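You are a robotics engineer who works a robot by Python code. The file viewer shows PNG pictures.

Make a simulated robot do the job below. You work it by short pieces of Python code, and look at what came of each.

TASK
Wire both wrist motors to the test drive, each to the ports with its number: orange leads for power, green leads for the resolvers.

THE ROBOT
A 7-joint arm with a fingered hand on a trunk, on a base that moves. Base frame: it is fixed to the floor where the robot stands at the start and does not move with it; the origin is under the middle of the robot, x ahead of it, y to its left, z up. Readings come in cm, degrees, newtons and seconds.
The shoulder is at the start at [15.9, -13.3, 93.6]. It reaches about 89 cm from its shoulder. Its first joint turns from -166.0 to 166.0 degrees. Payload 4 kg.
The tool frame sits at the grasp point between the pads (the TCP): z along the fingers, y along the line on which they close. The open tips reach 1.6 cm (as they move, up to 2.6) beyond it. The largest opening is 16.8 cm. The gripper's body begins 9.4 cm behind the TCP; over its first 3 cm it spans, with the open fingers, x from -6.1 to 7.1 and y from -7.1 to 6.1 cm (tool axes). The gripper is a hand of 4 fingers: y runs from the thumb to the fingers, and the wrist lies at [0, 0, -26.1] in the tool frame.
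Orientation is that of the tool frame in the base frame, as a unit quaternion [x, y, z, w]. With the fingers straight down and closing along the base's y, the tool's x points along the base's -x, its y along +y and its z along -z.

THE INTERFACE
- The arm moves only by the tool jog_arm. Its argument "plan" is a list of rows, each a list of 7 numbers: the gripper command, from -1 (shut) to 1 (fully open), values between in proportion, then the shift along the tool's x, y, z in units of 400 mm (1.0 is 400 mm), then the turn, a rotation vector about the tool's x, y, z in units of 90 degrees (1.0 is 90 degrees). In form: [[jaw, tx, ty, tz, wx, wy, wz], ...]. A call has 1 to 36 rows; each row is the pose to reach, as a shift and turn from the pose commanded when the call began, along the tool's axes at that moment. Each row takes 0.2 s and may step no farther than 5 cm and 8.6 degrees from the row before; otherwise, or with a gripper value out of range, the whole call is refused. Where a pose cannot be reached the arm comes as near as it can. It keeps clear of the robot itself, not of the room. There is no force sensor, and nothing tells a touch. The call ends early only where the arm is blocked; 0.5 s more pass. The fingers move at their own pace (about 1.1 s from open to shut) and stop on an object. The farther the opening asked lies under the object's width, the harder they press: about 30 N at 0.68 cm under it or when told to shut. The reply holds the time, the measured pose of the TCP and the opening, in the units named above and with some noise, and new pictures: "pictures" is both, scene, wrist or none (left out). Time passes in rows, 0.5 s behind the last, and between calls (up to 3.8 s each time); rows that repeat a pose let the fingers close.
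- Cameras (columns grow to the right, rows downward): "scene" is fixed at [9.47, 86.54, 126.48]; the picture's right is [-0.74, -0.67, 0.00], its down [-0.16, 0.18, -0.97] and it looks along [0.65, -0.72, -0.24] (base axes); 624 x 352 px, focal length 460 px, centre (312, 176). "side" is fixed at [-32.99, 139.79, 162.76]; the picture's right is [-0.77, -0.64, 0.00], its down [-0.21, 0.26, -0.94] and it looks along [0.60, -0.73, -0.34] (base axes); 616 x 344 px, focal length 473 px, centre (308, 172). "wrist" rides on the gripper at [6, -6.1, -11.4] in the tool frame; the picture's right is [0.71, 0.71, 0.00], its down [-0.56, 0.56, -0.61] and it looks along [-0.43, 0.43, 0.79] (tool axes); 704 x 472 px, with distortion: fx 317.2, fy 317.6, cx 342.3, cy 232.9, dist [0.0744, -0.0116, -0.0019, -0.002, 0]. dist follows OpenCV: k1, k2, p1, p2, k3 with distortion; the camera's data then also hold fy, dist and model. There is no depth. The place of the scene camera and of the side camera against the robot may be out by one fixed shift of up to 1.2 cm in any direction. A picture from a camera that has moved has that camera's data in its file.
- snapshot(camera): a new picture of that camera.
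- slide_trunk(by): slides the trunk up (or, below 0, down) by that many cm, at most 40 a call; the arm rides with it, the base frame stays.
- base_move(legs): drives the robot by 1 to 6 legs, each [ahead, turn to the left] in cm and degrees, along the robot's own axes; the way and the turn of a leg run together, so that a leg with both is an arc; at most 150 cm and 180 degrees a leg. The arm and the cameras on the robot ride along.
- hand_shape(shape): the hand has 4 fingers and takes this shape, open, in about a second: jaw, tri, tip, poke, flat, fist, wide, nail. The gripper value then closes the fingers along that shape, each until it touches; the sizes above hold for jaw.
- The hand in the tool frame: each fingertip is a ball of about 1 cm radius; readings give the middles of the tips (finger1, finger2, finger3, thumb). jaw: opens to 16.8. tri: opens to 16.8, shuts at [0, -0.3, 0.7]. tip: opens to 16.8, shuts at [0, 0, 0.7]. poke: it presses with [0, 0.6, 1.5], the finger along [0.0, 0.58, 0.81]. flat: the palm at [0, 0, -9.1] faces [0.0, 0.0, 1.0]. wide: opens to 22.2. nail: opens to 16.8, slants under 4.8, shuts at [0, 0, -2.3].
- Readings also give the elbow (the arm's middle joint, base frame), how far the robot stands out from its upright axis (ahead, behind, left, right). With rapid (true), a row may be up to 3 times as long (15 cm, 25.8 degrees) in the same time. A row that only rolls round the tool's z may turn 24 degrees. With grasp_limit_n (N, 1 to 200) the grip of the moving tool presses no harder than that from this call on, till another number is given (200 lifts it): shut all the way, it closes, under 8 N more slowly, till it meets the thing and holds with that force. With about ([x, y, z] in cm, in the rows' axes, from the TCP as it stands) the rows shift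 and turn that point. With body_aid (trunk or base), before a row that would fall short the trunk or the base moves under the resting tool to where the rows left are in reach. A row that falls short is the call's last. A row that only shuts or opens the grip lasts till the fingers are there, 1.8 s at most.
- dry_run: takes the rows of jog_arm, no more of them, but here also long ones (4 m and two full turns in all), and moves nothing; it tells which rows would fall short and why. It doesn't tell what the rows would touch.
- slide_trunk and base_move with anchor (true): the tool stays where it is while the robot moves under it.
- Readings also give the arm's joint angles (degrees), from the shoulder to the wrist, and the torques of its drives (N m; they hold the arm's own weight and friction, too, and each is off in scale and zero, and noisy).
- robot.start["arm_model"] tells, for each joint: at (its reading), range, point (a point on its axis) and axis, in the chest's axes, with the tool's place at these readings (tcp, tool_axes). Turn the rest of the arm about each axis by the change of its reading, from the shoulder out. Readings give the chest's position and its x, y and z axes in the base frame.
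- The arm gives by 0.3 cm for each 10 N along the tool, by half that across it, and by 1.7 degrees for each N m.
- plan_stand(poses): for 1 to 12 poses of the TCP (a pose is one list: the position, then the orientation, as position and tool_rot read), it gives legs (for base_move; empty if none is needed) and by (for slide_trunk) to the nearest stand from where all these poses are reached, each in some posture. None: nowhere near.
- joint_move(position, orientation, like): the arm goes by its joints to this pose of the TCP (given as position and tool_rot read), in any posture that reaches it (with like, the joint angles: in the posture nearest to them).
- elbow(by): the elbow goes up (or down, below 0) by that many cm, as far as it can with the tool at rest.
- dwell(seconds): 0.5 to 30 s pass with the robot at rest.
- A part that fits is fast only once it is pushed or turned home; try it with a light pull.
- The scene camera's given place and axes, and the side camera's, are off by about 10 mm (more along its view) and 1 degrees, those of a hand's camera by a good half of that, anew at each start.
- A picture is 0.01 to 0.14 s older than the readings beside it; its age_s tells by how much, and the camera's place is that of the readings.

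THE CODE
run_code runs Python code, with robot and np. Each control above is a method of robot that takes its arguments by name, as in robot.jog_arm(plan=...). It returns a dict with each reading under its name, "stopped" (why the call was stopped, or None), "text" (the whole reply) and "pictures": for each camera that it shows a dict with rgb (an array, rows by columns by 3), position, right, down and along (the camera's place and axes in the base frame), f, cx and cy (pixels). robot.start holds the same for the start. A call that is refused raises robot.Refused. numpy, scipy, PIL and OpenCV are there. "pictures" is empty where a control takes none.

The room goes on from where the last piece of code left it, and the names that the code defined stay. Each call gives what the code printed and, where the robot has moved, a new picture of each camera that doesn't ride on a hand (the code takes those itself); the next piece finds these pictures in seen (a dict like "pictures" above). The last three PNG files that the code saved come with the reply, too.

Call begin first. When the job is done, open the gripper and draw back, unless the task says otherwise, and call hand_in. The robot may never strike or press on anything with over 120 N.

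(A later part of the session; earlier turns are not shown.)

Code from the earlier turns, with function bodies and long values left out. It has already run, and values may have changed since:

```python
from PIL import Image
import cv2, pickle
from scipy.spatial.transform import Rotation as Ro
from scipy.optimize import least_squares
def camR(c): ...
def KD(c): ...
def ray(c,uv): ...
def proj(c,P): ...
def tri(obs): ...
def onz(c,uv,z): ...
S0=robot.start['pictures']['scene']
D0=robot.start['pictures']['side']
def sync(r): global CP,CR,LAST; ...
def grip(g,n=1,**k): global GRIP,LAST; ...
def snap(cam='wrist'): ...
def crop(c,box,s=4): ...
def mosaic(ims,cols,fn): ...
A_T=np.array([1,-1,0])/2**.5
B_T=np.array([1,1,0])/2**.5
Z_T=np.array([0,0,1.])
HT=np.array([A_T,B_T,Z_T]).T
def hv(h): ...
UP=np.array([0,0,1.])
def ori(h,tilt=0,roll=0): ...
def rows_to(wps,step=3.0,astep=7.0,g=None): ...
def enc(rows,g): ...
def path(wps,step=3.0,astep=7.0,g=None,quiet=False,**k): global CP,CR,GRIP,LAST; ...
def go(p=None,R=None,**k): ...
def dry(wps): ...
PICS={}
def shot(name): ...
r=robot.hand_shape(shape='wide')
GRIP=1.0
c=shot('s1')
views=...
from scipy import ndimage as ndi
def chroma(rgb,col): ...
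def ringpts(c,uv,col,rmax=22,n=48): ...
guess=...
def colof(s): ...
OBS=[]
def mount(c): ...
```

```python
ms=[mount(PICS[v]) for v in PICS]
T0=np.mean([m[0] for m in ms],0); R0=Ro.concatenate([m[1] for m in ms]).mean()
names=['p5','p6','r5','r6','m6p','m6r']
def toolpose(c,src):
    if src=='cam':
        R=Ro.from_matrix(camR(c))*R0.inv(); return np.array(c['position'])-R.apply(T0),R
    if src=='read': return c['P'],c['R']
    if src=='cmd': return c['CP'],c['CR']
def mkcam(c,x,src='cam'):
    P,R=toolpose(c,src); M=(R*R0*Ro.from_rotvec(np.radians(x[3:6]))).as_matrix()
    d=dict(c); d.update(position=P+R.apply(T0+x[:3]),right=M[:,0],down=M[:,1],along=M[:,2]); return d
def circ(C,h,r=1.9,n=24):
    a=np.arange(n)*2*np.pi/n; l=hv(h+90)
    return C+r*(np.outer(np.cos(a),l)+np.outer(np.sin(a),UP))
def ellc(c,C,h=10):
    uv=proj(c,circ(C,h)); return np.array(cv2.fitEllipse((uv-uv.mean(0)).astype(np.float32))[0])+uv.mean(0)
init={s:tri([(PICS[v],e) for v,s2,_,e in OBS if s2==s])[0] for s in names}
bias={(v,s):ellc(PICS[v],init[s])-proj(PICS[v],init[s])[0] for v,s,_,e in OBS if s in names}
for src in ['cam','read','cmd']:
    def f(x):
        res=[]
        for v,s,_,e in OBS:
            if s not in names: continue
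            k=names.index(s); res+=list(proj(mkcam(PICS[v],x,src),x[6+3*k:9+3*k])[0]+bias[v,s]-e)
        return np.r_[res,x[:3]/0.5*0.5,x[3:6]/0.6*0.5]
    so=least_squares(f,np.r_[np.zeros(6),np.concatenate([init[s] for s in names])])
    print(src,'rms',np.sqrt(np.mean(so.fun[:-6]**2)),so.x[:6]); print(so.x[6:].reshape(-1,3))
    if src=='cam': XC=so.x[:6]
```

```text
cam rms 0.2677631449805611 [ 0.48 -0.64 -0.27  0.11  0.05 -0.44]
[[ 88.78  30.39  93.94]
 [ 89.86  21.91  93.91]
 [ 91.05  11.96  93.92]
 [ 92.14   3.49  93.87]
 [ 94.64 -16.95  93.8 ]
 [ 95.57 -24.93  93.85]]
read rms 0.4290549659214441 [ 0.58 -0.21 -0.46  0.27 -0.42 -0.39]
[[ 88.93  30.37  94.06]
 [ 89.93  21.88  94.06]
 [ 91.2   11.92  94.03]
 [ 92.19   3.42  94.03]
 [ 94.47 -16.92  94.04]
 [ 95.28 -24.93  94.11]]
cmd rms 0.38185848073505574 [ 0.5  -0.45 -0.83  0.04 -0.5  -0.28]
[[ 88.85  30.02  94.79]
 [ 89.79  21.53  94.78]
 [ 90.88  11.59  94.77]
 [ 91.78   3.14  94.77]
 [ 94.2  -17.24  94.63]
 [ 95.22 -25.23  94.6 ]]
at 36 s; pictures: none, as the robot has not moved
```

```python
def C(v): return mkcam(PICS[v] if isinstance(v,str) else v,XC)
print('drive bottom corners',tri([(C('s2'),(189,193)),(C('s3'),(187,186.5)),(C('s4'),(268,230)),(C('s6'),(156,30))]),tri([(C('s2'),(438,203)),(C('s4'),(478,187)),(C('s5'),(499,77)),(C('s3'),(398,249))]))
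print('drive top corners',tri([(C('s2'),(162,291)),(C('s3'),(154,286)),(C('s4'),(256,309)),(C('s5'),(327,284))]),tri([(C('s2'),(453,298)),(C('s4'),(503,278)),(C('s5'),(565,151)),(C('s3'),(405,326))]))
print('m6 top corners',tri([(C('s7'),(196,275)),(C('s5'),(209,337))]),tri([(C('s7'),(315,273)),(C('s5'),(278,306))]))
print('plugs',tri([(C('s1'),(310,76)),(C('s3'),(368,66)),(C('s4'),(222,84))]),tri([(C('s7'),(350,101)),(C('s3'),(155,70))]))
go([64,2,110],ori(10,0))
shot('c1')
go([66,2,100],ori(10,0))
shot('c2')
mosaic([PICS[n]['rgb'] for n in ['c1','c2']],2,'a.png')
```

```text
drive bottom corners (array([92.65, -1.04, 88.06]), [0.29, 0.17, 0.29, 0.18]) (array([88.41, 35.23, 88.3 ]), [0.18, 0.13, 0.14, 0.06])
drive top corners (array([ 92.75,  -1.  , 102.94]), [0.17, 0.04, 0.16, 0.29]) (array([ 88.6 ,  35.32, 102.78]), [0.13, 0.21, 0.09, 0.17])
m6 top corners (array([ 95.23, -28.22, 101.38]), [0.07, 0.07]) (array([ 94.15, -11.7 , 101.92]), [0.4, 0.4])
plugs (array([64.03,  8.08, 89.11]), [0.06, 0.04, 0.03]) (array([76.02, -7.3 , 89.03]), [0.08, 0.08])
at [ 64.     1.98 109.81] err [ 0.   -0.02 -0.19] [-0.11  0.03  0.09] gap 22.18 q [13.2, -21.1, 32.2, 35.7, -0.3, 112.2, -46.9]
at [65.95  1.93 99.92] err [-0.05 -0.07 -0.08] [-0.11  0.03  0.09] gap 22.18 q [22.2, -31.9, 31.9, 57.1, -5.5, 91.1, -39.9]
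at 39 s; pictures: scene, side, a.png
```

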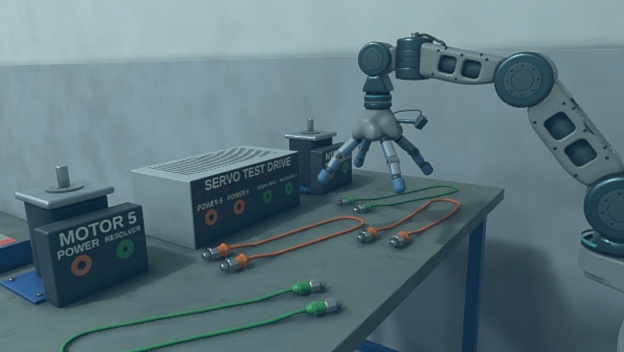

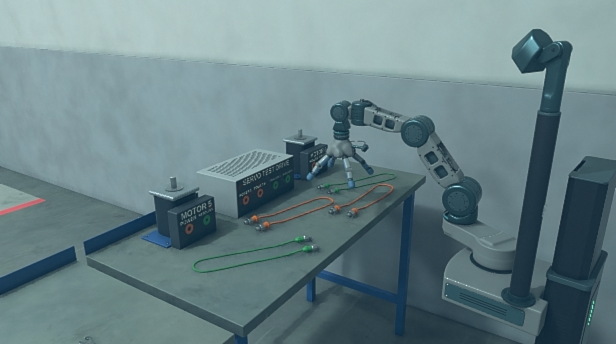

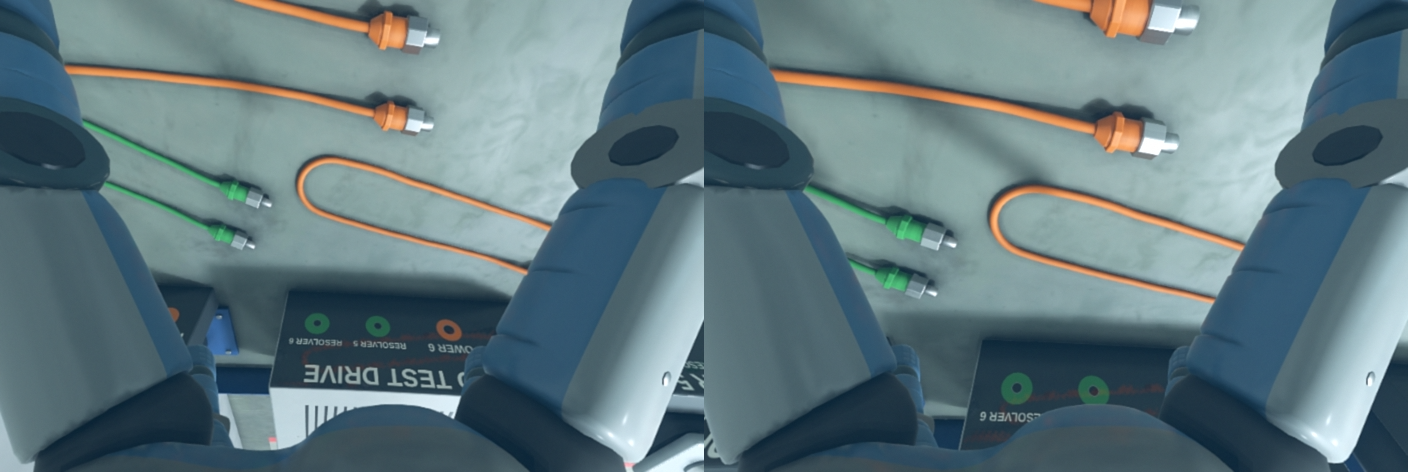

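```python
go([66,7,94],ori(12,0)); shot('c3')
go([70,7,94],ori(12,0)); shot('c4')
go([70,-2,98],ori(12,0))
go([75,-8,95],ori(15,0)); shot('c5')
crop(PICS['c3'],(250,120,490,280),6).save('a.png')
crop(PICS['c5'],(230,150,470,350),6).save('b.png')
mosaic([PICS[n]['rgb'] for n in ['c3','c4','c5']],2,'c.png')
```

```text
at [65.99  7.01 93.97] err [-0.01  0.01 -0.03] [-0.19  0.18  0.23] gap 22.18 q [26.0, -43.7, 36.4, 61.6, 0.4, 82.2, -39.8]
at [69.96  7.05 93.91] err [-0.04  0.05 -0.09] [-0.04  0.25  0.23] gap 22.18 q [18.0, -32.0, 44.8, 47.4, -0.9, 88.0, -42.3]
at [70.01 -1.99 97.9 ] err [ 0.01  0.01 -0.1 ] [-0.08  0.14  0.37] gap 22.18 q [26.4, -32.7, 46.0, 37.9, -0.1, 96.2, -50.9]
!! STOP None [-1.02  1.1   0.46] [-0.22  0.06 -0.85]
t: 44.3
position: [73.98, -6.9, 95.46]
tool_rot: [0.266, 0.964, -0.002, 0.0]
finger_gap: 22.18
shape: wide
fingertips: [[12.07, 0.04, -1.06], [0.02, 12.03, -1.07], [-12.12, 0.04, -1.16], [0.06, -12.2, -1.09]]
joint angles: [6.1, -0.4, 60.1, 17.0, -0.6, 102.9, -64.3]
joint torques: [-0.1, 0.79, -12.95, -4.77, 0.03, -0.09, -0.03]
elbow: [46.8, -4.25, 111.68]
out of reach, approached as far as the arm can: row 3 (row 3: the arm can't take that pose from this posture; short by 1.6 cm and 1.0 degrees)
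joints allow a turn about the tool's z of: [230.0, -100.0]
trunk travel left (down, up): [-50.0, 9.0]
robot x, y, heading: [0.12, 0.15, 0.2]
stands out: [86.0, 25.5, 26.7, 26.7]
chest position: [-0.02, -0.01, 101.74]
chest axes: [[1.0, 0.0, -0.0002], [0.0, 1.0, -0.0002], [0.0002, 0.0002, 1.0]]
Traceback (most recent call last):
  File "code9", line 5, in <module>
    go([75,-8,95],ori(15,0)); shot('c5')
    ~~^^^^^^^^^^^^^^^^^^^^^^
  File "code4", line 36, in go
    def go(p=None,R=None,**k): return path([(CP if p is None else p,CR if R is None else R)],**k)
                                      ~~~~^^^^^^^^^^^^^^^^^^^^^^^^^^^^^^^^^^^^^^^^^^^^^^^^^^^^^^^
  File "code4", line 33, in path
    print('!! STOP',r['stopped'],e,ea); print(r['text']); sync(r); raise RuntimeError('stopped')
                                                                   ^^^^^^^^^^^^^^^^^^^^^^^^^^^^^
RuntimeError: stopped
at 44 s; pictures: scene, side
```

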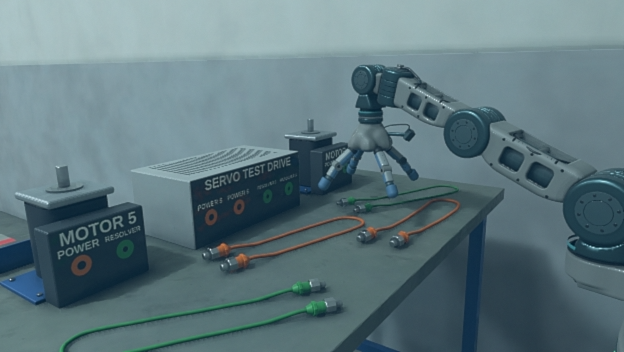

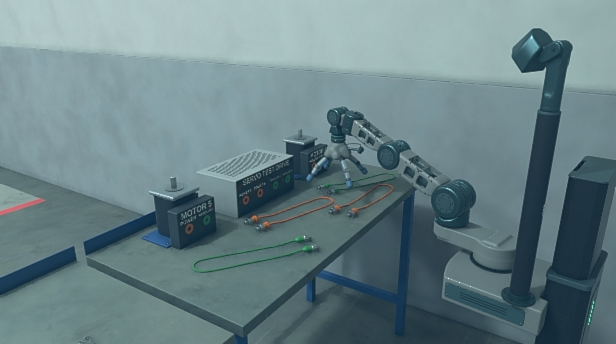

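```python
shot('c5')
print(LAST['position'],PICS['c5']['P'])
crop(PICS['c3'],(250,60,490,220),6).save('a.png')
crop(PICS['c5'],(220,130,460,330),6).save('b.png')
mosaic([PICS[n]['rgb'] for n in ['c3','c4','c5']],2,'c.png')
```

```text
[73.98, -6.9, 95.46] [73.99 -6.9  95.47]
at 45 s; pictures: scene, side, a.png, b.png, c.png
```

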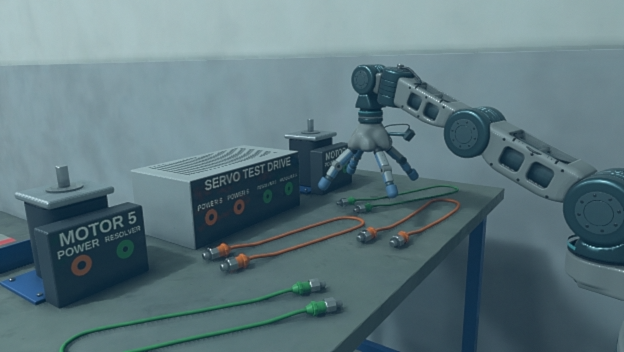

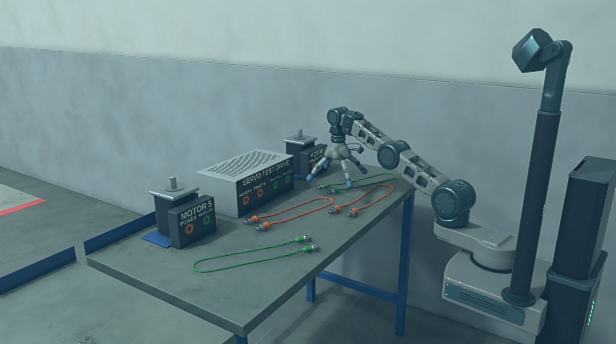

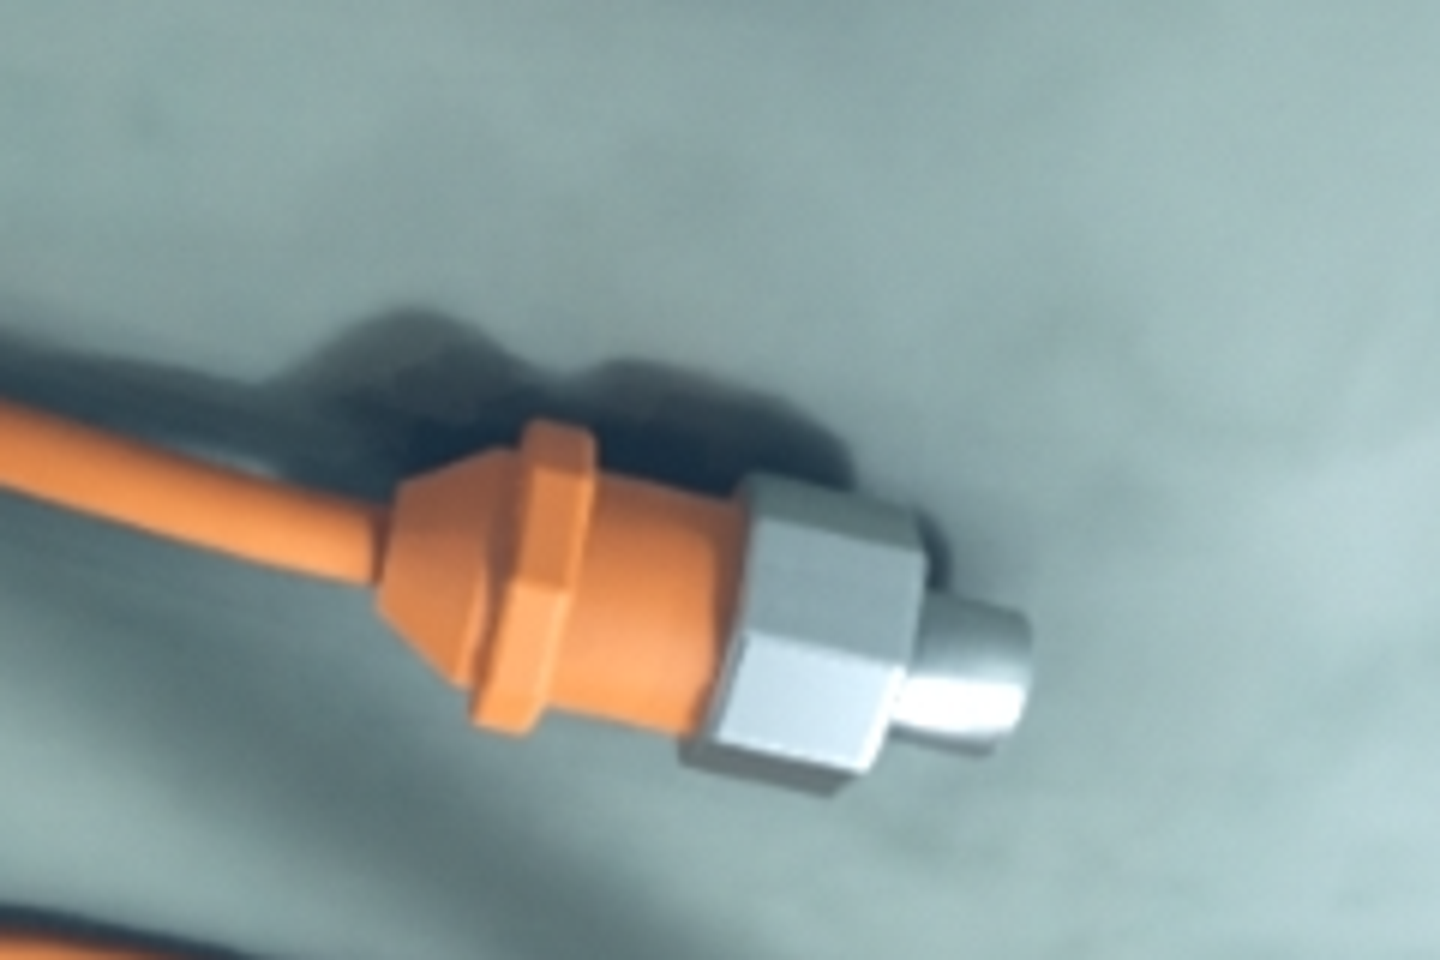

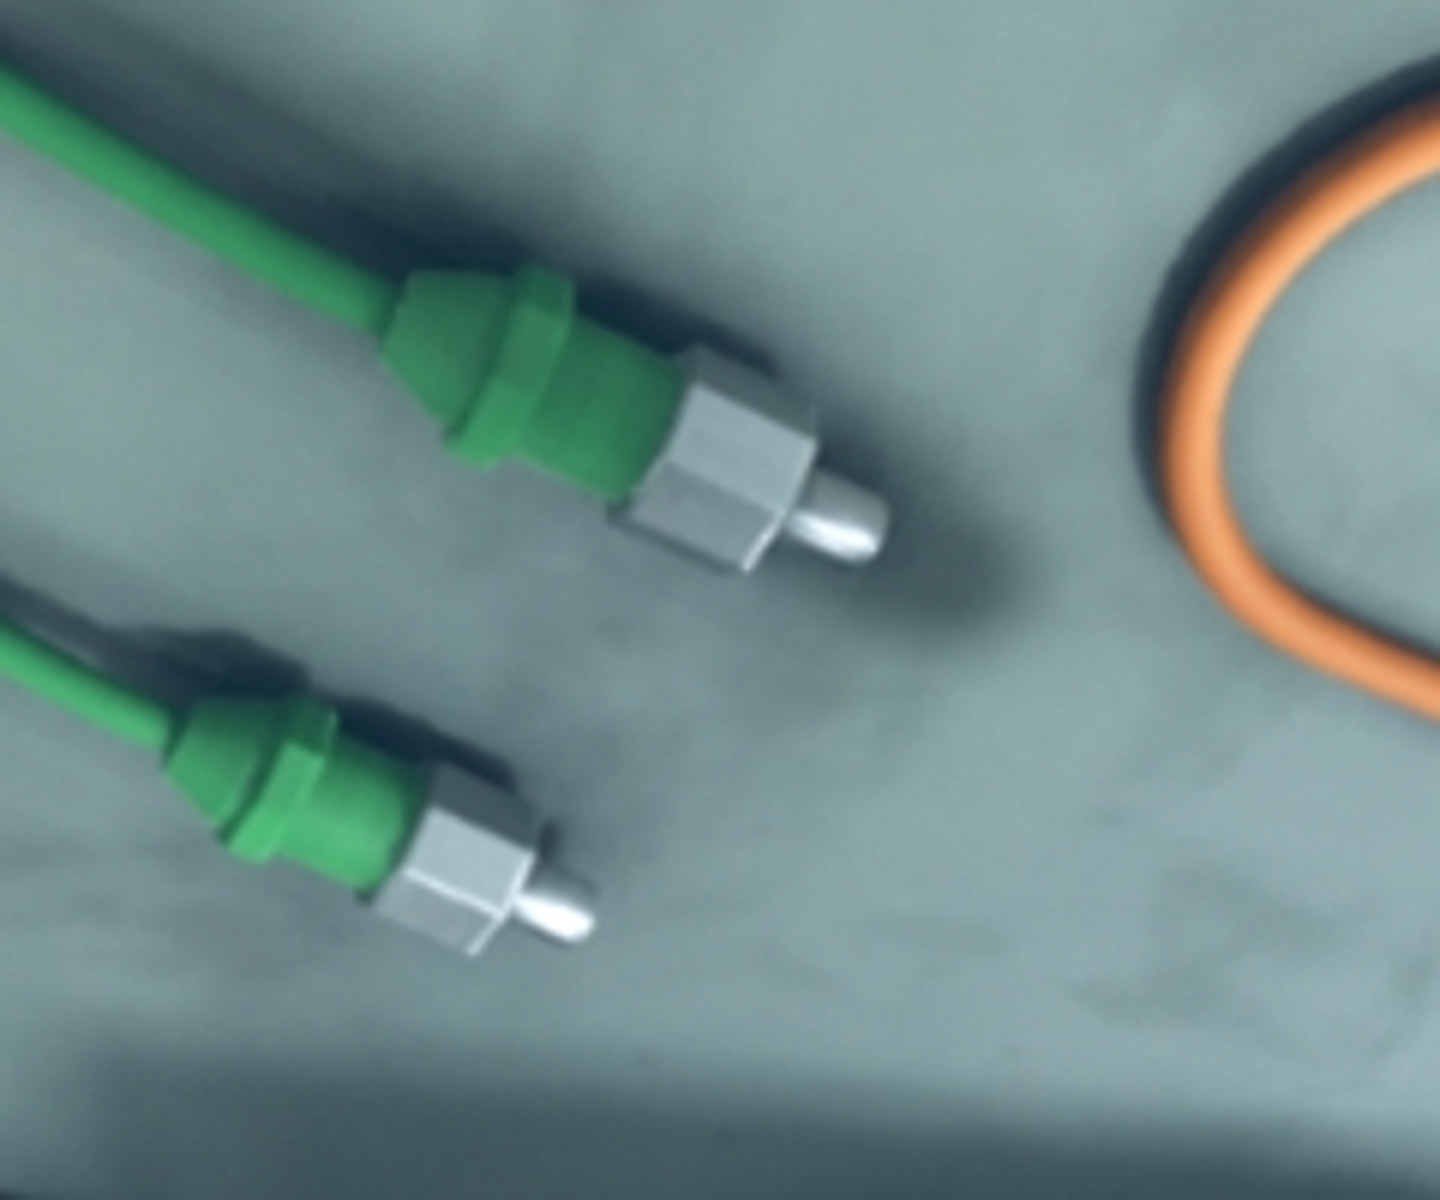

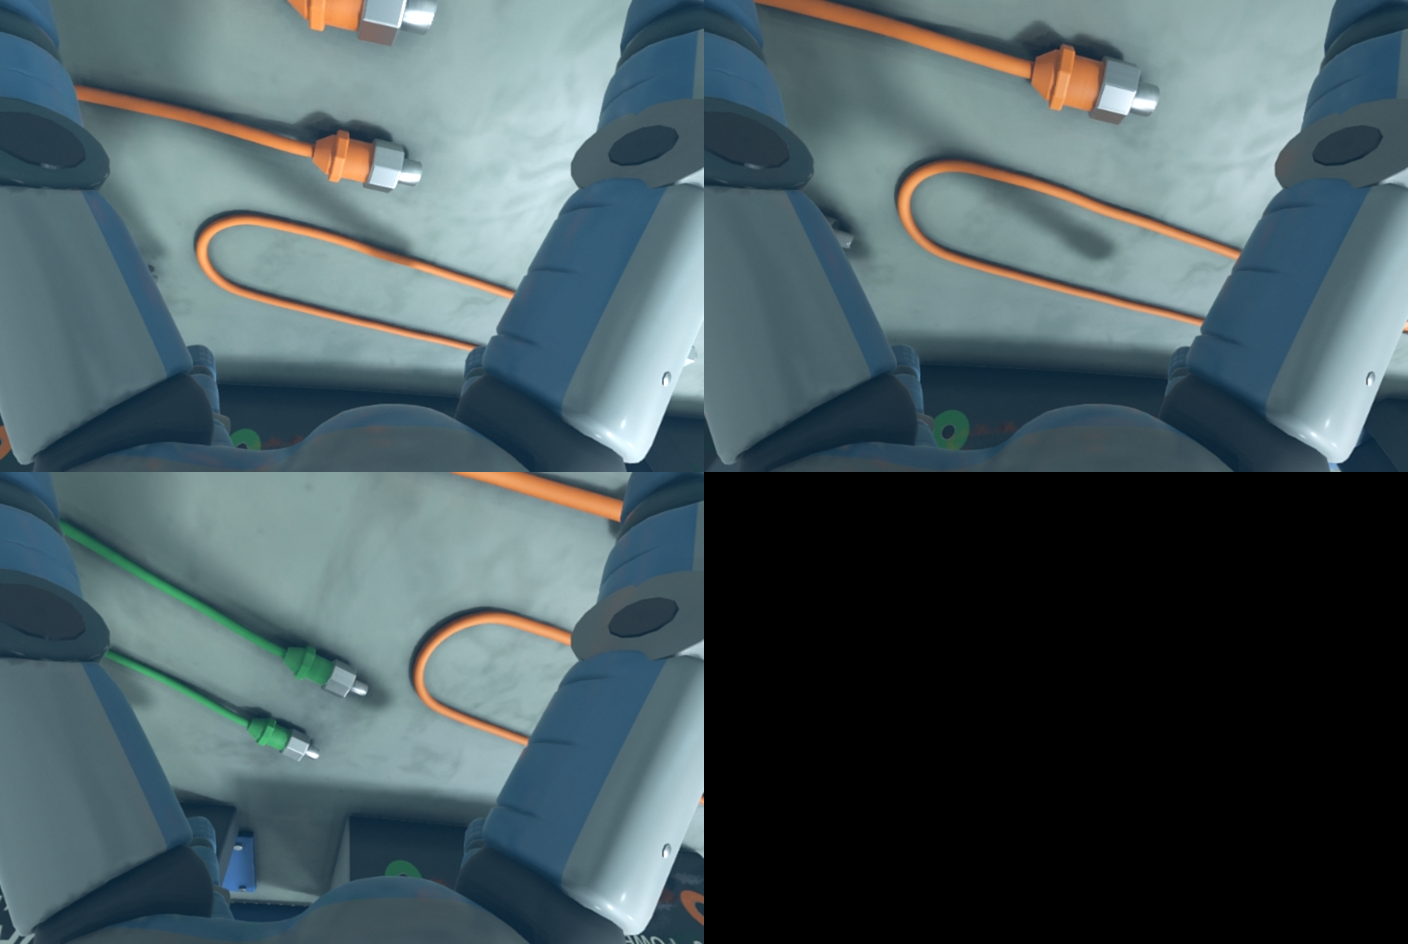

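```python
def cp(box,s,uv): return np.array(box[:2])+(np.array(uv,float)+0.5)/s-0.5
c=C('c3');b=(250,60)
pts={'cone_rear':((398,485),(378,605)),'cone_front':((520,445),(470,690)),'collar_r':((530,420),(472,724)),'collar_f':((592,430),(525,735)),'barrel':((670,487),(620,722)),'nut_r':((748,474),(680,764)),'nut_f':((915,510),(832,797)),'nose':((1020,610),(990,754)),'cable':((200,462),(180,540))}
def meas(c,b,pts,z):
    out={}
    for k,(u,v) in pts.items():
        m=(np.array(u)+v)/2; P=onz(c,cp(b,6,m),z); d=np.linalg.norm(P-c['position'])
        w_=np.linalg.norm(ray(c,cp(b,6,u))[1]-ray(c,cp(b,6,v))[1])*d; out[k]=P; print(k,P,round(w_,2),round(np.linalg.norm(P-out['cone_rear']),2))
meas(c,b,pts,89.35)
print(tri([(C('c3'),(421,174)),(C('c4'),(454,99)),(C('c2'),(474,143)),(C('c1'),(433,123))]))
meas(C('c5'),(220,130),{'cone_rear':((412,272),(380,355)),'collar_r':((530,262),(447,448)),'collar_f':((575,278),(490,468)),'barrel':((630,338),(565,475)),'nut_r':((695,345),(612,520)),'nut_f':((812,400),(742,573)),'nose':((885,492),(862,566)),'cable':((200,188),(175,232))},89.2)
```

```text
cone_rear [64.06  5.07 89.35] 1.05 0.0
cone_front [64.05  6.05 89.35] 2.18 0.98
collar_r [64.08  6.11 89.35] 2.71 1.04
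collar_f [64.07  6.65 89.35] 2.74 1.58
barrel [64.1   7.47 89.35] 2.13 2.4
nut_r [64.1   8.13 89.35] 2.65 3.06
nut_f [64.11  9.67 89.35] 2.68 4.6
nose [64.13 10.98 89.35] 1.34 5.9
cable [64.05  3.3  89.35] 0.69 1.77
(array([63.7 , 10.84, 90.17]), [0.08, 0.06, 0.09, 0.05])
cone_rear [ 75.31 -10.4   89.2 ] 0.94 0.0
collar_r [75.55 -9.36 89.2 ] 2.19 1.06
collar_f [75.64 -8.86 89.2 ] 2.25 1.57
barrel [75.87 -8.09 89.2 ] 1.66 2.37
nut_r [76.04 -7.42 89.2 ] 2.14 3.06
nut_f [76.38 -5.9  89.2 ] 2.11 4.62
nose [76.66 -4.67 89.2 ] 0.89 5.89
cable [ 74.69 -12.61  89.2 ] 0.52 2.29
at 45 s; pictures: none, as the robot has not moved
```

```python
go([62,0,108],ori(10,0))
go([52,22,112],ori(33,0))
c=snap('scene'); u=proj(c,CP)[0]; print(u)
box=(int(u[0])-70,int(u[1])-110,int(u[0])+70,int(u[1])+30)
ims=[];ws=[]
for sh in ['flat','fist','poke','jaw']:
    r=robot.hand_shape(shape=sh); print(sh,r['finger_gap'],r['fingertips'])
    ims.append(crop(snap('scene'),box,3))
    for g in [0,-0.55,-1]:
        r=grip(g); print(g,r['finger_gap'],r['fingertips'])
        ims.append(crop(snap('scene'),box,3))
mosaic(ims,4,'a.png')
```

```text
at [ 62.01  -0.11 107.94] err [ 0.01 -0.11 -0.06] [ 0.15 -0.29  0.45] gap 22.18 q [1.7, -2.4, 18.4, 61.4, 1.5, 99.9, -56.2]
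at [ 51.68  21.87 111.93] err [-0.32 -0.13 -0.07] [-0.13 -0.1   0.29] gap 22.18 q [-16.6, -13.2, 9.3, 65.5, -0.8, 105.1, -47.7]
[379.71 149.1 ]
flat 0.0 [[2.85, 0.02, 1.81], [-0.04, 3.38, 1.76], [-2.94, 0.04, 1.8], [-0.02, 2.16, -0.2]]
0 0.0 [[2.51, 0.02, 1.66], [-0.04, 3.53, 1.89], [-2.77, -0.07, 1.71], [-0.02, 2.16, -0.2]]
-0.55 0.0 [[2.51, 0.02, 1.66], [-0.04, 3.53, 1.89], [-2.77, -0.07, 1.71], [-0.02, 2.16, -0.2]]
-1 0.0 [[2.51, 0.02, 1.66], [-0.04, 3.53, 1.89], [-2.77, -0.07, 1.71], [-0.02, 2.16, -0.2]]
fist 0.0 [[0.55, -0.07, 0.66], [-0.04, 1.71, 1.23], [-0.66, 0.0, 0.87], [-0.02, 1.08, -0.46]]
0 0.0 [[0.61, 0.01, 0.32], [-0.01, 1.62, 0.99], [-0.5, -0.02, 0.4], [0.08, 1.08, -0.84]]
-0.55 0.0 [[0.61, 0.01, 0.32], [-0.01, 1.62, 0.99], [-0.5, -0.02, 0.4], [0.08, 1.08, -0.84]]
-1 0.0 [[0.61, 0.01, 0.32], [-0.01, 1.62, 0.99], [-0.5, -0.02, 0.4], [0.08, 1.08, -0.84]]
poke 0.0 [[1.95, 0.02, -2.23], [-0.03, 1.98, -2.19], [-1.95, 0.08, -2.47], [0.04, 0.24, 0.68]]
0 0.0 [[2.16, -0.06, -2.67], [-0.07, 2.08, -2.59], [-2.09, 0.02, -2.64], [0.05, 0.03, 0.64]]
-0.55 0.0 [[2.16, -0.06, -2.67], [-0.07, 2.08, -2.59], [-2.09, 0.02, -2.64], [0.05, 0.03, 0.64]]
-1 0.0 [[2.16, -0.06, -2.67], [-0.07, 2.08, -2.59], [-2.09, 0.02, -2.64], [0.05, 0.03, 0.64]]
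jaw 16.55 [[8.69, -0.06, 0.86], [0.04, 8.73, 0.73], [-8.72, 0.04, 0.75], [-0.01, -9.1, 0.86]]
0 8.27 [[5.09, -0.01, 0.73], [-0.01, 5.07, 0.73], [-5.05, 0.04, 0.7], [-0.01, -5.11, 0.72]]
-0.55 3.63 [[2.69, -0.03, 0.66], [-0.04, 2.66, 0.69], [-2.7, 0.04, 0.74], [-0.02, -2.81, 0.72]]
-1 0.01 [[1.03, -0.01, 0.65], [0.0, 0.79, 0.76], [-0.98, 0.01, 0.61], [-0.03, -0.82, 0.68]]
at 91 s; pictures: scene, side, a.png
```

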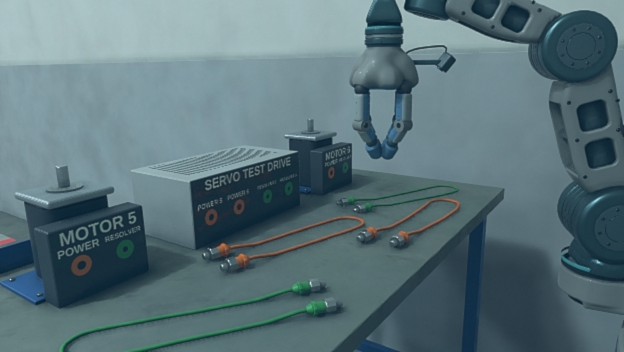

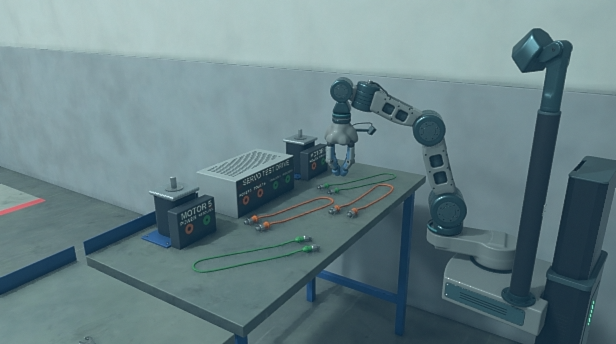

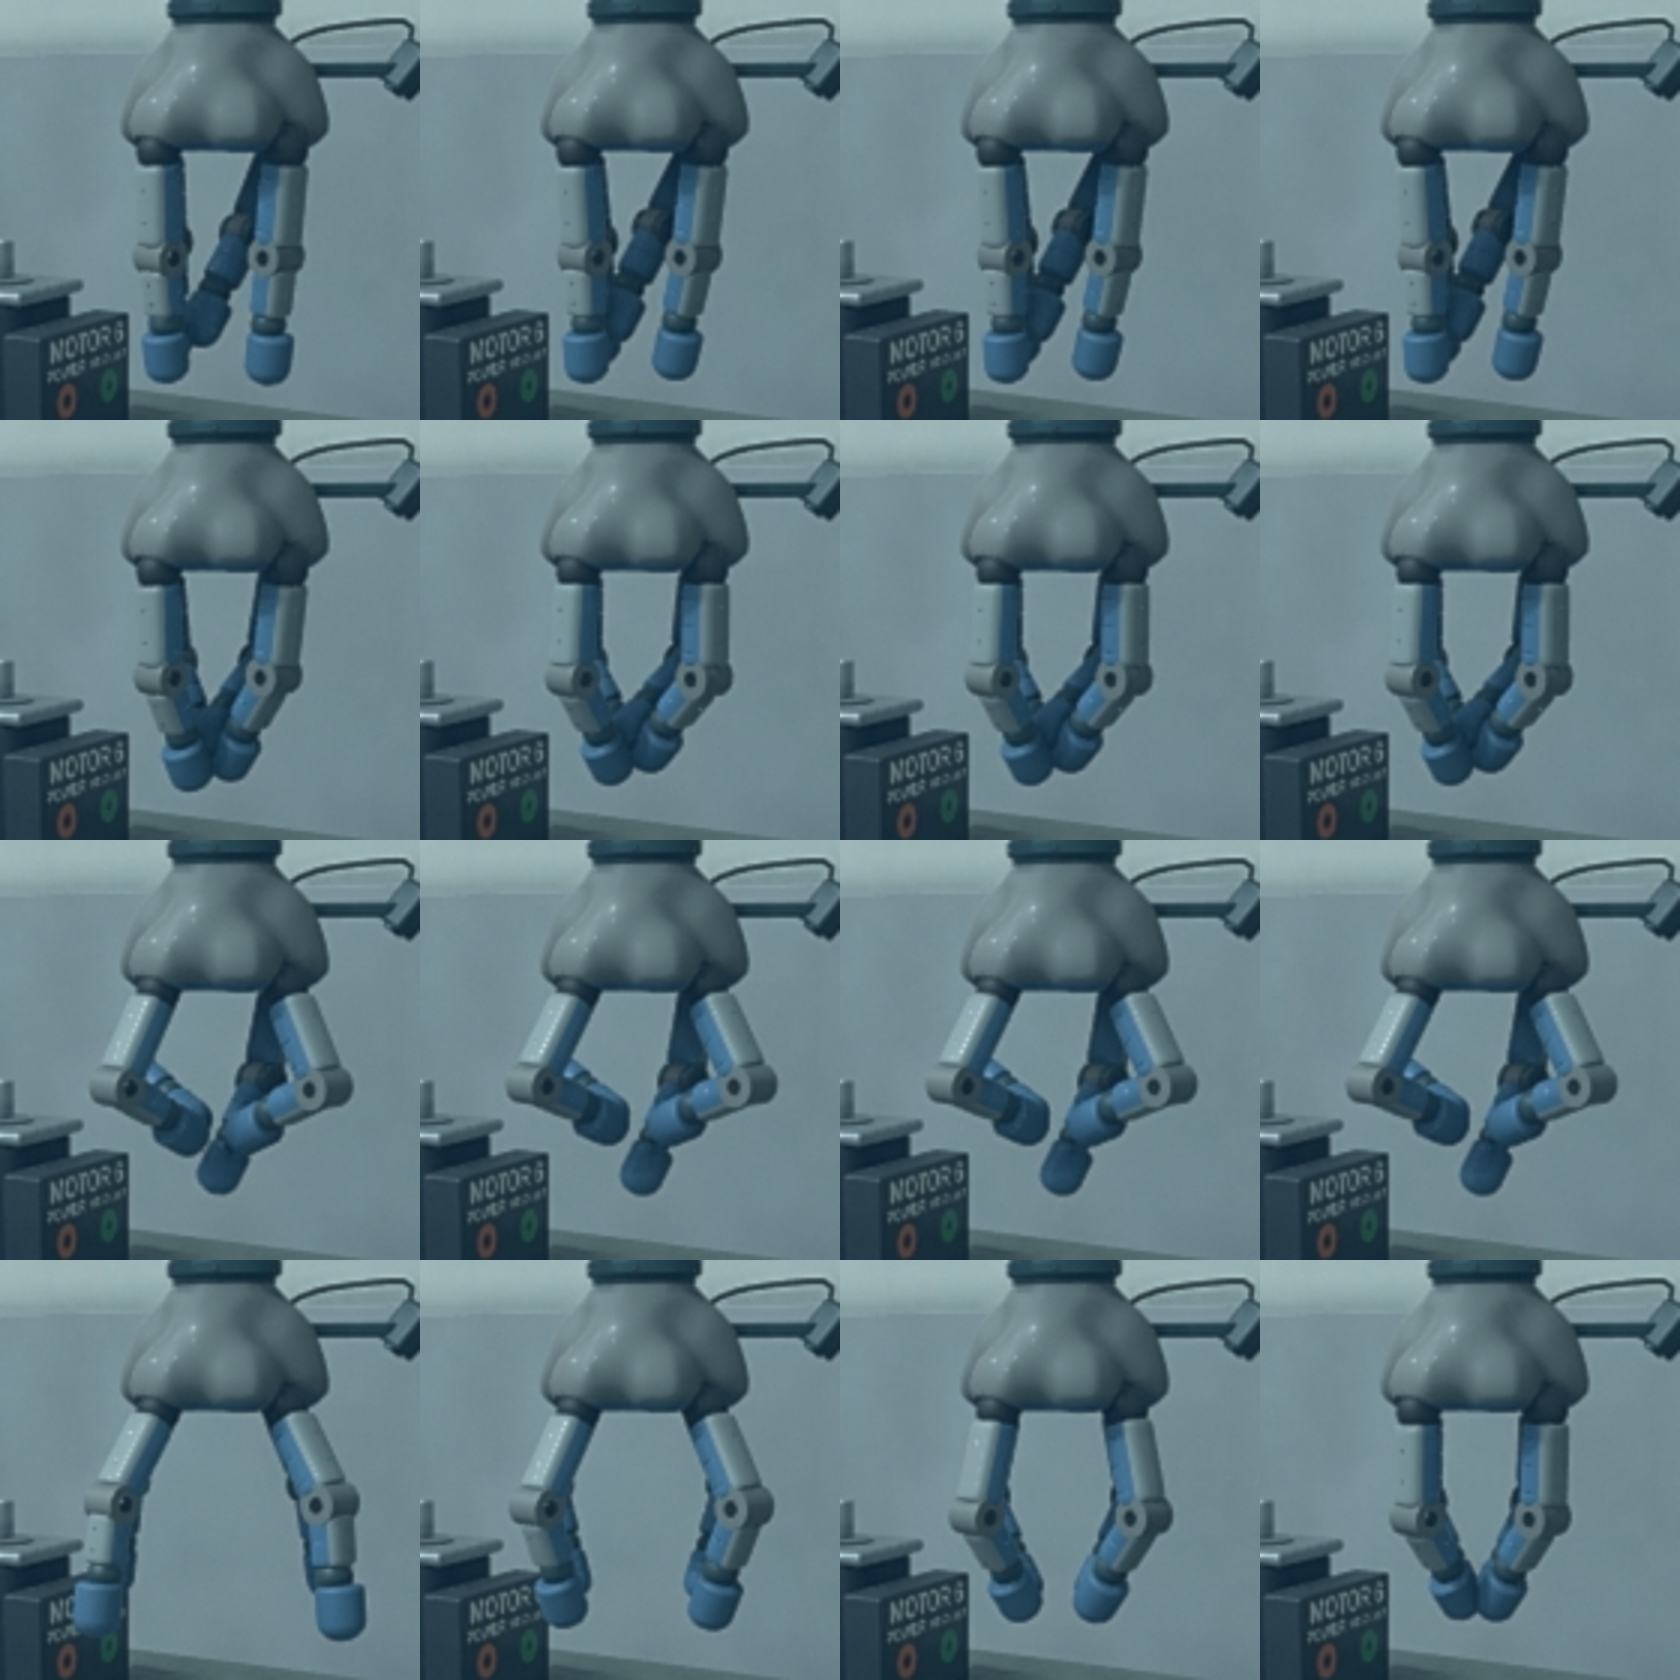

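```python
SOCK=dict(zip(names,[[88.78,30.39,93.94],[89.86,21.91,93.91],[91.05,11.96,93.92],[92.14,3.49,93.87],[94.64,-16.95,93.8],[95.57,-24.93,93.85]]))
SOCK={k:np.array(v) for k,v in SOCK.items()}
kp=[(SOCK['p5'],(633,651),(738,601)),(SOCK['p6'],(717,620),(781,577)),(SOCK['r5'],(802,589),(827,555)),(SOCK['r6'],(866,565),(863,537)),(SOCK['m6p'],(993,519),(941,497)),(SOCK['m6r'],(1036,502),(969,483)),
 ([88.6,35.32,102.78],(572,543),(707,544)),([92.75,-1,102.94],(893,453),(879,465)),([88.41,35.23,88.1],(586,746),(715,652)),([64.1,7.5,89.5],(1108,700),(1008,628)),
 ([42.48+9.26,-8.27,98.1],(1369,560),(1158,546)),([42.43,1.07,98.2],(1448,615),(1187,585)),([42.48-9.26,-8.2,98.1],(1651,608),(1296,581))]
def adj(c,x):
    M=(Ro.from_matrix(camR(c))*Ro.from_rotvec(np.radians(x[3:]))).as_matrix(); d=dict(c); d.update(position=np.array(c['position'])+x[:3],right=M[:,0],down=M[:,1],along=M[:,2]); return d
XF={}
for nm,c0,j in [('scene',S0,1),('side',D0,2)]:
    f=lambda x: np.r_[np.concatenate([proj(adj(c0,x),k[0])[0]-((np.array(k[j])+.5)/3-.5) for k in kp]),x[:3]/1.5*0.6,x[3:]/1.0*0.6]
    so=least_squares(f,np.zeros(6)); XF[nm]=so.x; print(nm,so.x,so.fun[:-6].round(1))
SC=adj(S0,XF['scene']);SD=adj(D0,XF['side'])
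print('m5',tri([(SC,np.array((245,795))/3-.33),(C('s6'),(430.4,286.3))]),tri([(SC,np.array((376,747))/3-.33),(C('s6'),(405.3,267.7)),(C('s3'),(466.4,293.5))]))
for uv in [(731,980),(1270,527),(260,766)]: print('table',onz(SD,np.array(uv)/3,88))
for uv in [(1000,1052),(1510,568)]: print('table',onz(SC,np.array(uv)/3,88))
from PIL import ImageDraw
def topview(c,z=88.6,xr=(40,105),yr=(-65,90),s=9,rgb=None):
    X,Y=np.meshgrid(np.arange(xr[1],xr[0],-1/s),np.arange(yr[1],yr[0],-1/s),indexing='ij')
    P=np.c_[X.ravel(),Y.ravel(),np.full(X.size,z)]
    q=(P-c['position'])@camR(c); K,D=KD(c); x=q[:,0]/q[:,2];y=q[:,1]/q[:,2];r2=x*x+y*y
    k=1+D[0]*r2+D[1]*r2*r2; u=K[0,0]*(x*k+2*D[2]*x*y+D[3]*(r2+2*x*x))+K[0,2]; v=K[1,1]*(y*k+D[2]*(r2+2*y*y)+2*D[3]*x*y)+K[1,2]
    u[(q[:,2]<1)|(r2>2.2)]=-99
    im=Image.fromarray(cv2.remap(c['rgb'] if rgb is None else rgb,u.reshape(X.shape).astype('f4'),v.reshape(X.shape).astype('f4'),cv2.INTER_CUBIC))
    d=ImageDraw.Draw(im); st=10 if s<15 else 5 if s<30 else 2
    for x in range(int(np.ceil(xr[0]/st))*st,int(xr[1])+1,st): d.line([(0,(xr[1]-x)*s),(12,(xr[1]-x)*s)],fill='yellow'); d.text((14,(xr[1]-x)*s-5),str(x),fill='yellow')
    for y in range(int(np.ceil(yr[0]/st))*st,int(yr[1])+1,st):
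        d.text(((yr[1]-y)*s-5,2),str(y),fill='yellow')
        for x in range(int(np.ceil(xr[0]/st))*st,int(xr[1])+1,st): d.ellipse([(yr[1]-y)*s-1,(xr[1]-x)*s-1,(yr[1]-y)*s+1,(xr[1]-x)*s+1],fill='yellow')
    return im
mosaic([topview(SC,xr=(35,105)),topview(SD,xr=(35,105))],1,'a.png')
```

```text
scene [ 1.26 -0.88 -1.7   0.52  0.2   1.16] [ 0.6 -0.4  0.4 -0.2  0.4 -0.4  0.1 -0.1  0.  -0.1 -0.3  0.3 -1.8 -0.1  0.3  0.1  0.2  1.   0.1 -1.2  1.3  1.   0.3 -0.1 -1.4  0.2]
side [-0.38  1.36 -1.05  0.4  -0.17  0.37] [ 0.2 -0.5 -0.   0.3  0.  -0.2  0.  -0.3  0.  -0.1 -0.1 -0.2 -0.4 -0.   0.3  0.2 -0.2  1.2 -0.2 -1.3  0.6  0.6  0.2  0.2 -0.5  0.2]
m5 (array([85.38, 58.76, 93.89]), [0.03, 0.03]) (array([86.33, 50.85, 93.95]), [0.11, 0.06, 0.12])
table [40.64 77.04 88.  ]
table [ 56.38 -50.01  88.  ]
table [105.27  83.99  88.  ]
table [44.71 43.91 88.  ]
table [ 55.72 -49.81  88.  ]
at 91 s; pictures: a.png
```

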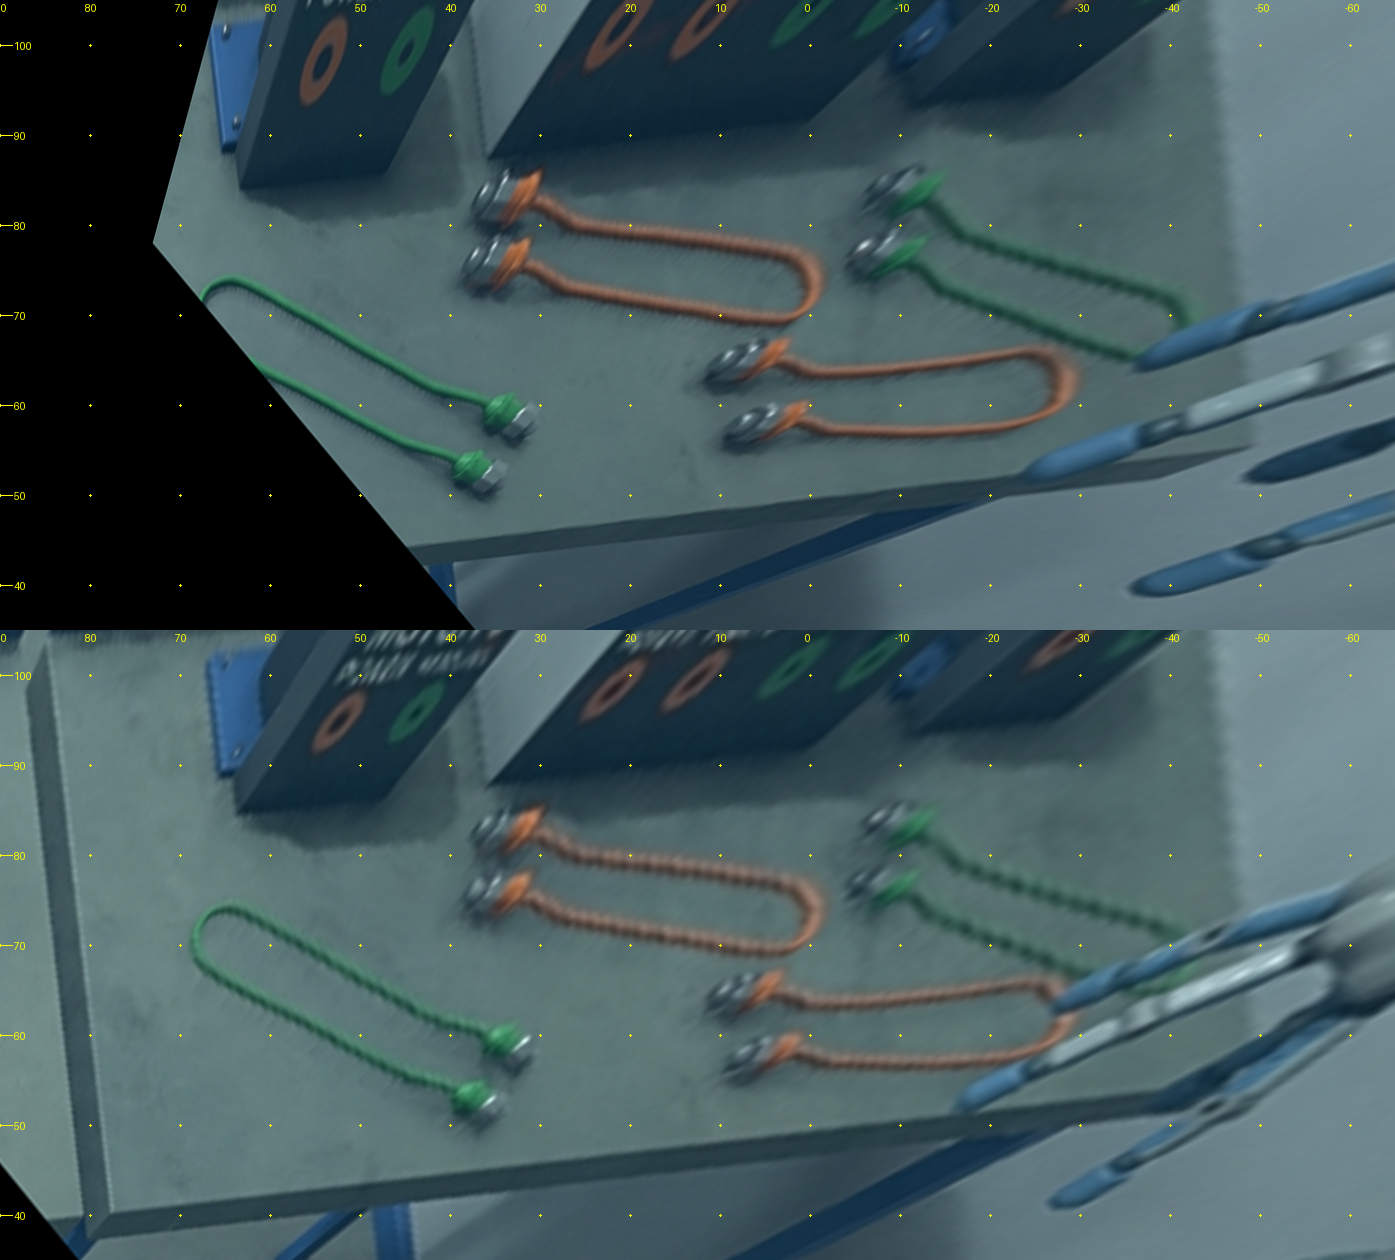

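```python
HD=6.8; U=hv(HD); V=hv(HD+90)
def uv_(P): P=np.array(P,float); return np.array([P[:2]@U[:2],P[:2]@V[:2],*P[2:3]])
def W(u,v,z): return U*u+V*v+UP*z
go([40,0,110],ori(7,0))
r=robot.slide_trunk(by=9); sync(r); print(r['text'])
r=robot.base_move(legs=[[0,96.6],[24,0],[0,-90]]); sync(r); print(r['text'])
```

```text
at [ 39.9   -0.29 109.9 ] err [-0.1  -0.29 -0.1 ] [ 0.36 -0.37  0.3 ] gap 0.01 q [3.8, -6.9, -30.0, 107.3, 1.8, 102.3, -51.0]
t: 94.6
position: [39.94, -0.17, 118.87]
tool_rot: [0.323, 0.947, 0.002, 0.0]
finger_gap: 0.01
shape: jaw
fingertips: [[0.89, -0.01, 0.66], [-0.03, 0.72, 0.68], [-0.92, 0.06, 0.72], [-0.03, -0.82, 0.68]]
joint angles: [3.6, -6.6, -29.5, 106.6, 0.9, 102.8, -50.0]
joint torques: [0.06, 0.8, -1.22, -5.17, 0.07, 0.08, -0.05]
elbow: [12.6, -1.58, 135.14]
trunk travel left (down, up): [-59.0, 0.0]
robot x, y, heading: [0.12, 0.15, 0.2]
stands out: [45.8, 25.5, 26.7, 26.7]
chest position: [0.0, 0.09, 110.33]
chest axes: [[1.0, 0.0, -0.0002], [0.0, 1.0, -0.0001], [0.0002, 0.0001, 1.0]]
t: 104.1
position: [37.18, 27.89, 118.95]
tool_rot: [0.273, 0.962, 0.002, 0.0]
finger_gap: 0.01
shape: jaw
fingertips: [[0.89, -0.01, 0.66], [-0.03, 0.72, 0.68], [-0.92, 0.06, 0.72], [-0.03, -0.82, 0.68]]
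joint angles: [3.6, -6.7, -29.5, 106.5, 1.0, 102.9, -50.1]
joint torques: [-0.63, 1.02, -1.52, -4.8, -0.01, 0.0, -0.03]
elbow: [10.6, 23.35, 134.73]
trunk travel left (down, up): [-58.8, 0.2]
robot x, y, heading: [-2.41, 23.7, 6.0]
stands out: [45.7, 25.5, 26.7, 26.7]
chest position: [-2.3, 23.75, 110.41]
chest axes: [[0.9943, 0.1069, 0.0], [-0.1069, 0.9943, -0.0001], [-0.0001, 0.0001, 1.0]]
at 104 s; pictures: scene, side
```

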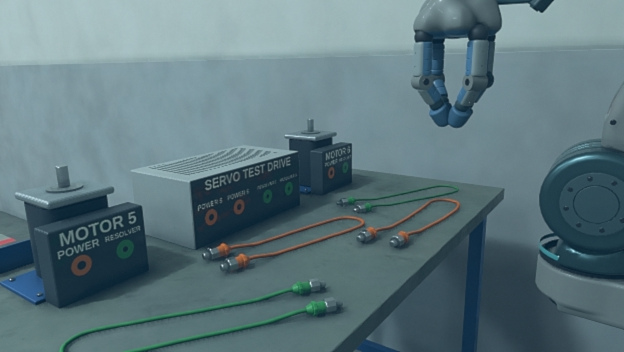

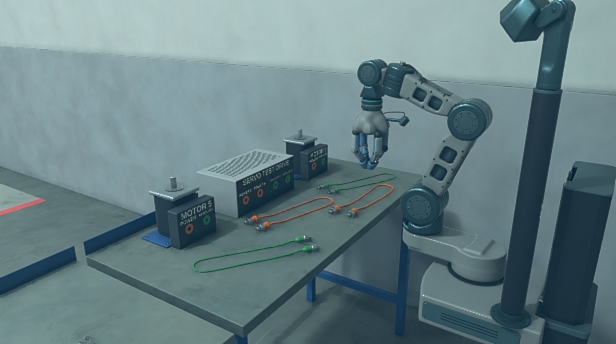

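```python
c=adj(seen['side'],XF['side'])
im=crop(c,(380,160,616,344),6); d=ImageDraw.Draw(im)
cpos=np.array([-2.3,23.75,0]); fx=hv(6.1); fy=hv(96.1)
def dl(P,col):
    uv=(proj(c,P)-[380,160]+.5)*6; d.line([tuple(p) for p in uv],fill=col,width=2)
for z,col in [(84,'red'),(76,'yellow')]:
    dl([cpos+fx*a+fy*b+UP*z for a,b in [(-10,20),(20,20),(20,-20),(-10,-20)]],col)
a=np.linspace(0,2*np.pi,40)
dl([cpos+fx*(6+8*np.cos(t))+fy*8*np.sin(t)+UP*94.4 for t in a],'cyan')
im.save('a.png')
for uv in [(419,318),(421,298)]:
    o,dd=ray(c,uv)
    for b in [14,18,22]:
        t=(b-(o-cpos)@fy)/(dd@fy); P=o+t*dd-cpos; print(uv,b,P@fx,P[2])
```

```text
(419, 318) 14 16.318842479334133 82.0160168723094
(419, 318) 18 15.008403259558792 85.02216378380737
(419, 318) 22 13.69796403978345 88.02831069530535
(421, 298) 14 16.230594590519345 88.36920108830067
(421, 298) 18 14.923484247705227 91.13569389757552
(421, 298) 22 13.616373904891102 93.90218670685039
at 104 s; pictures: a.png
```

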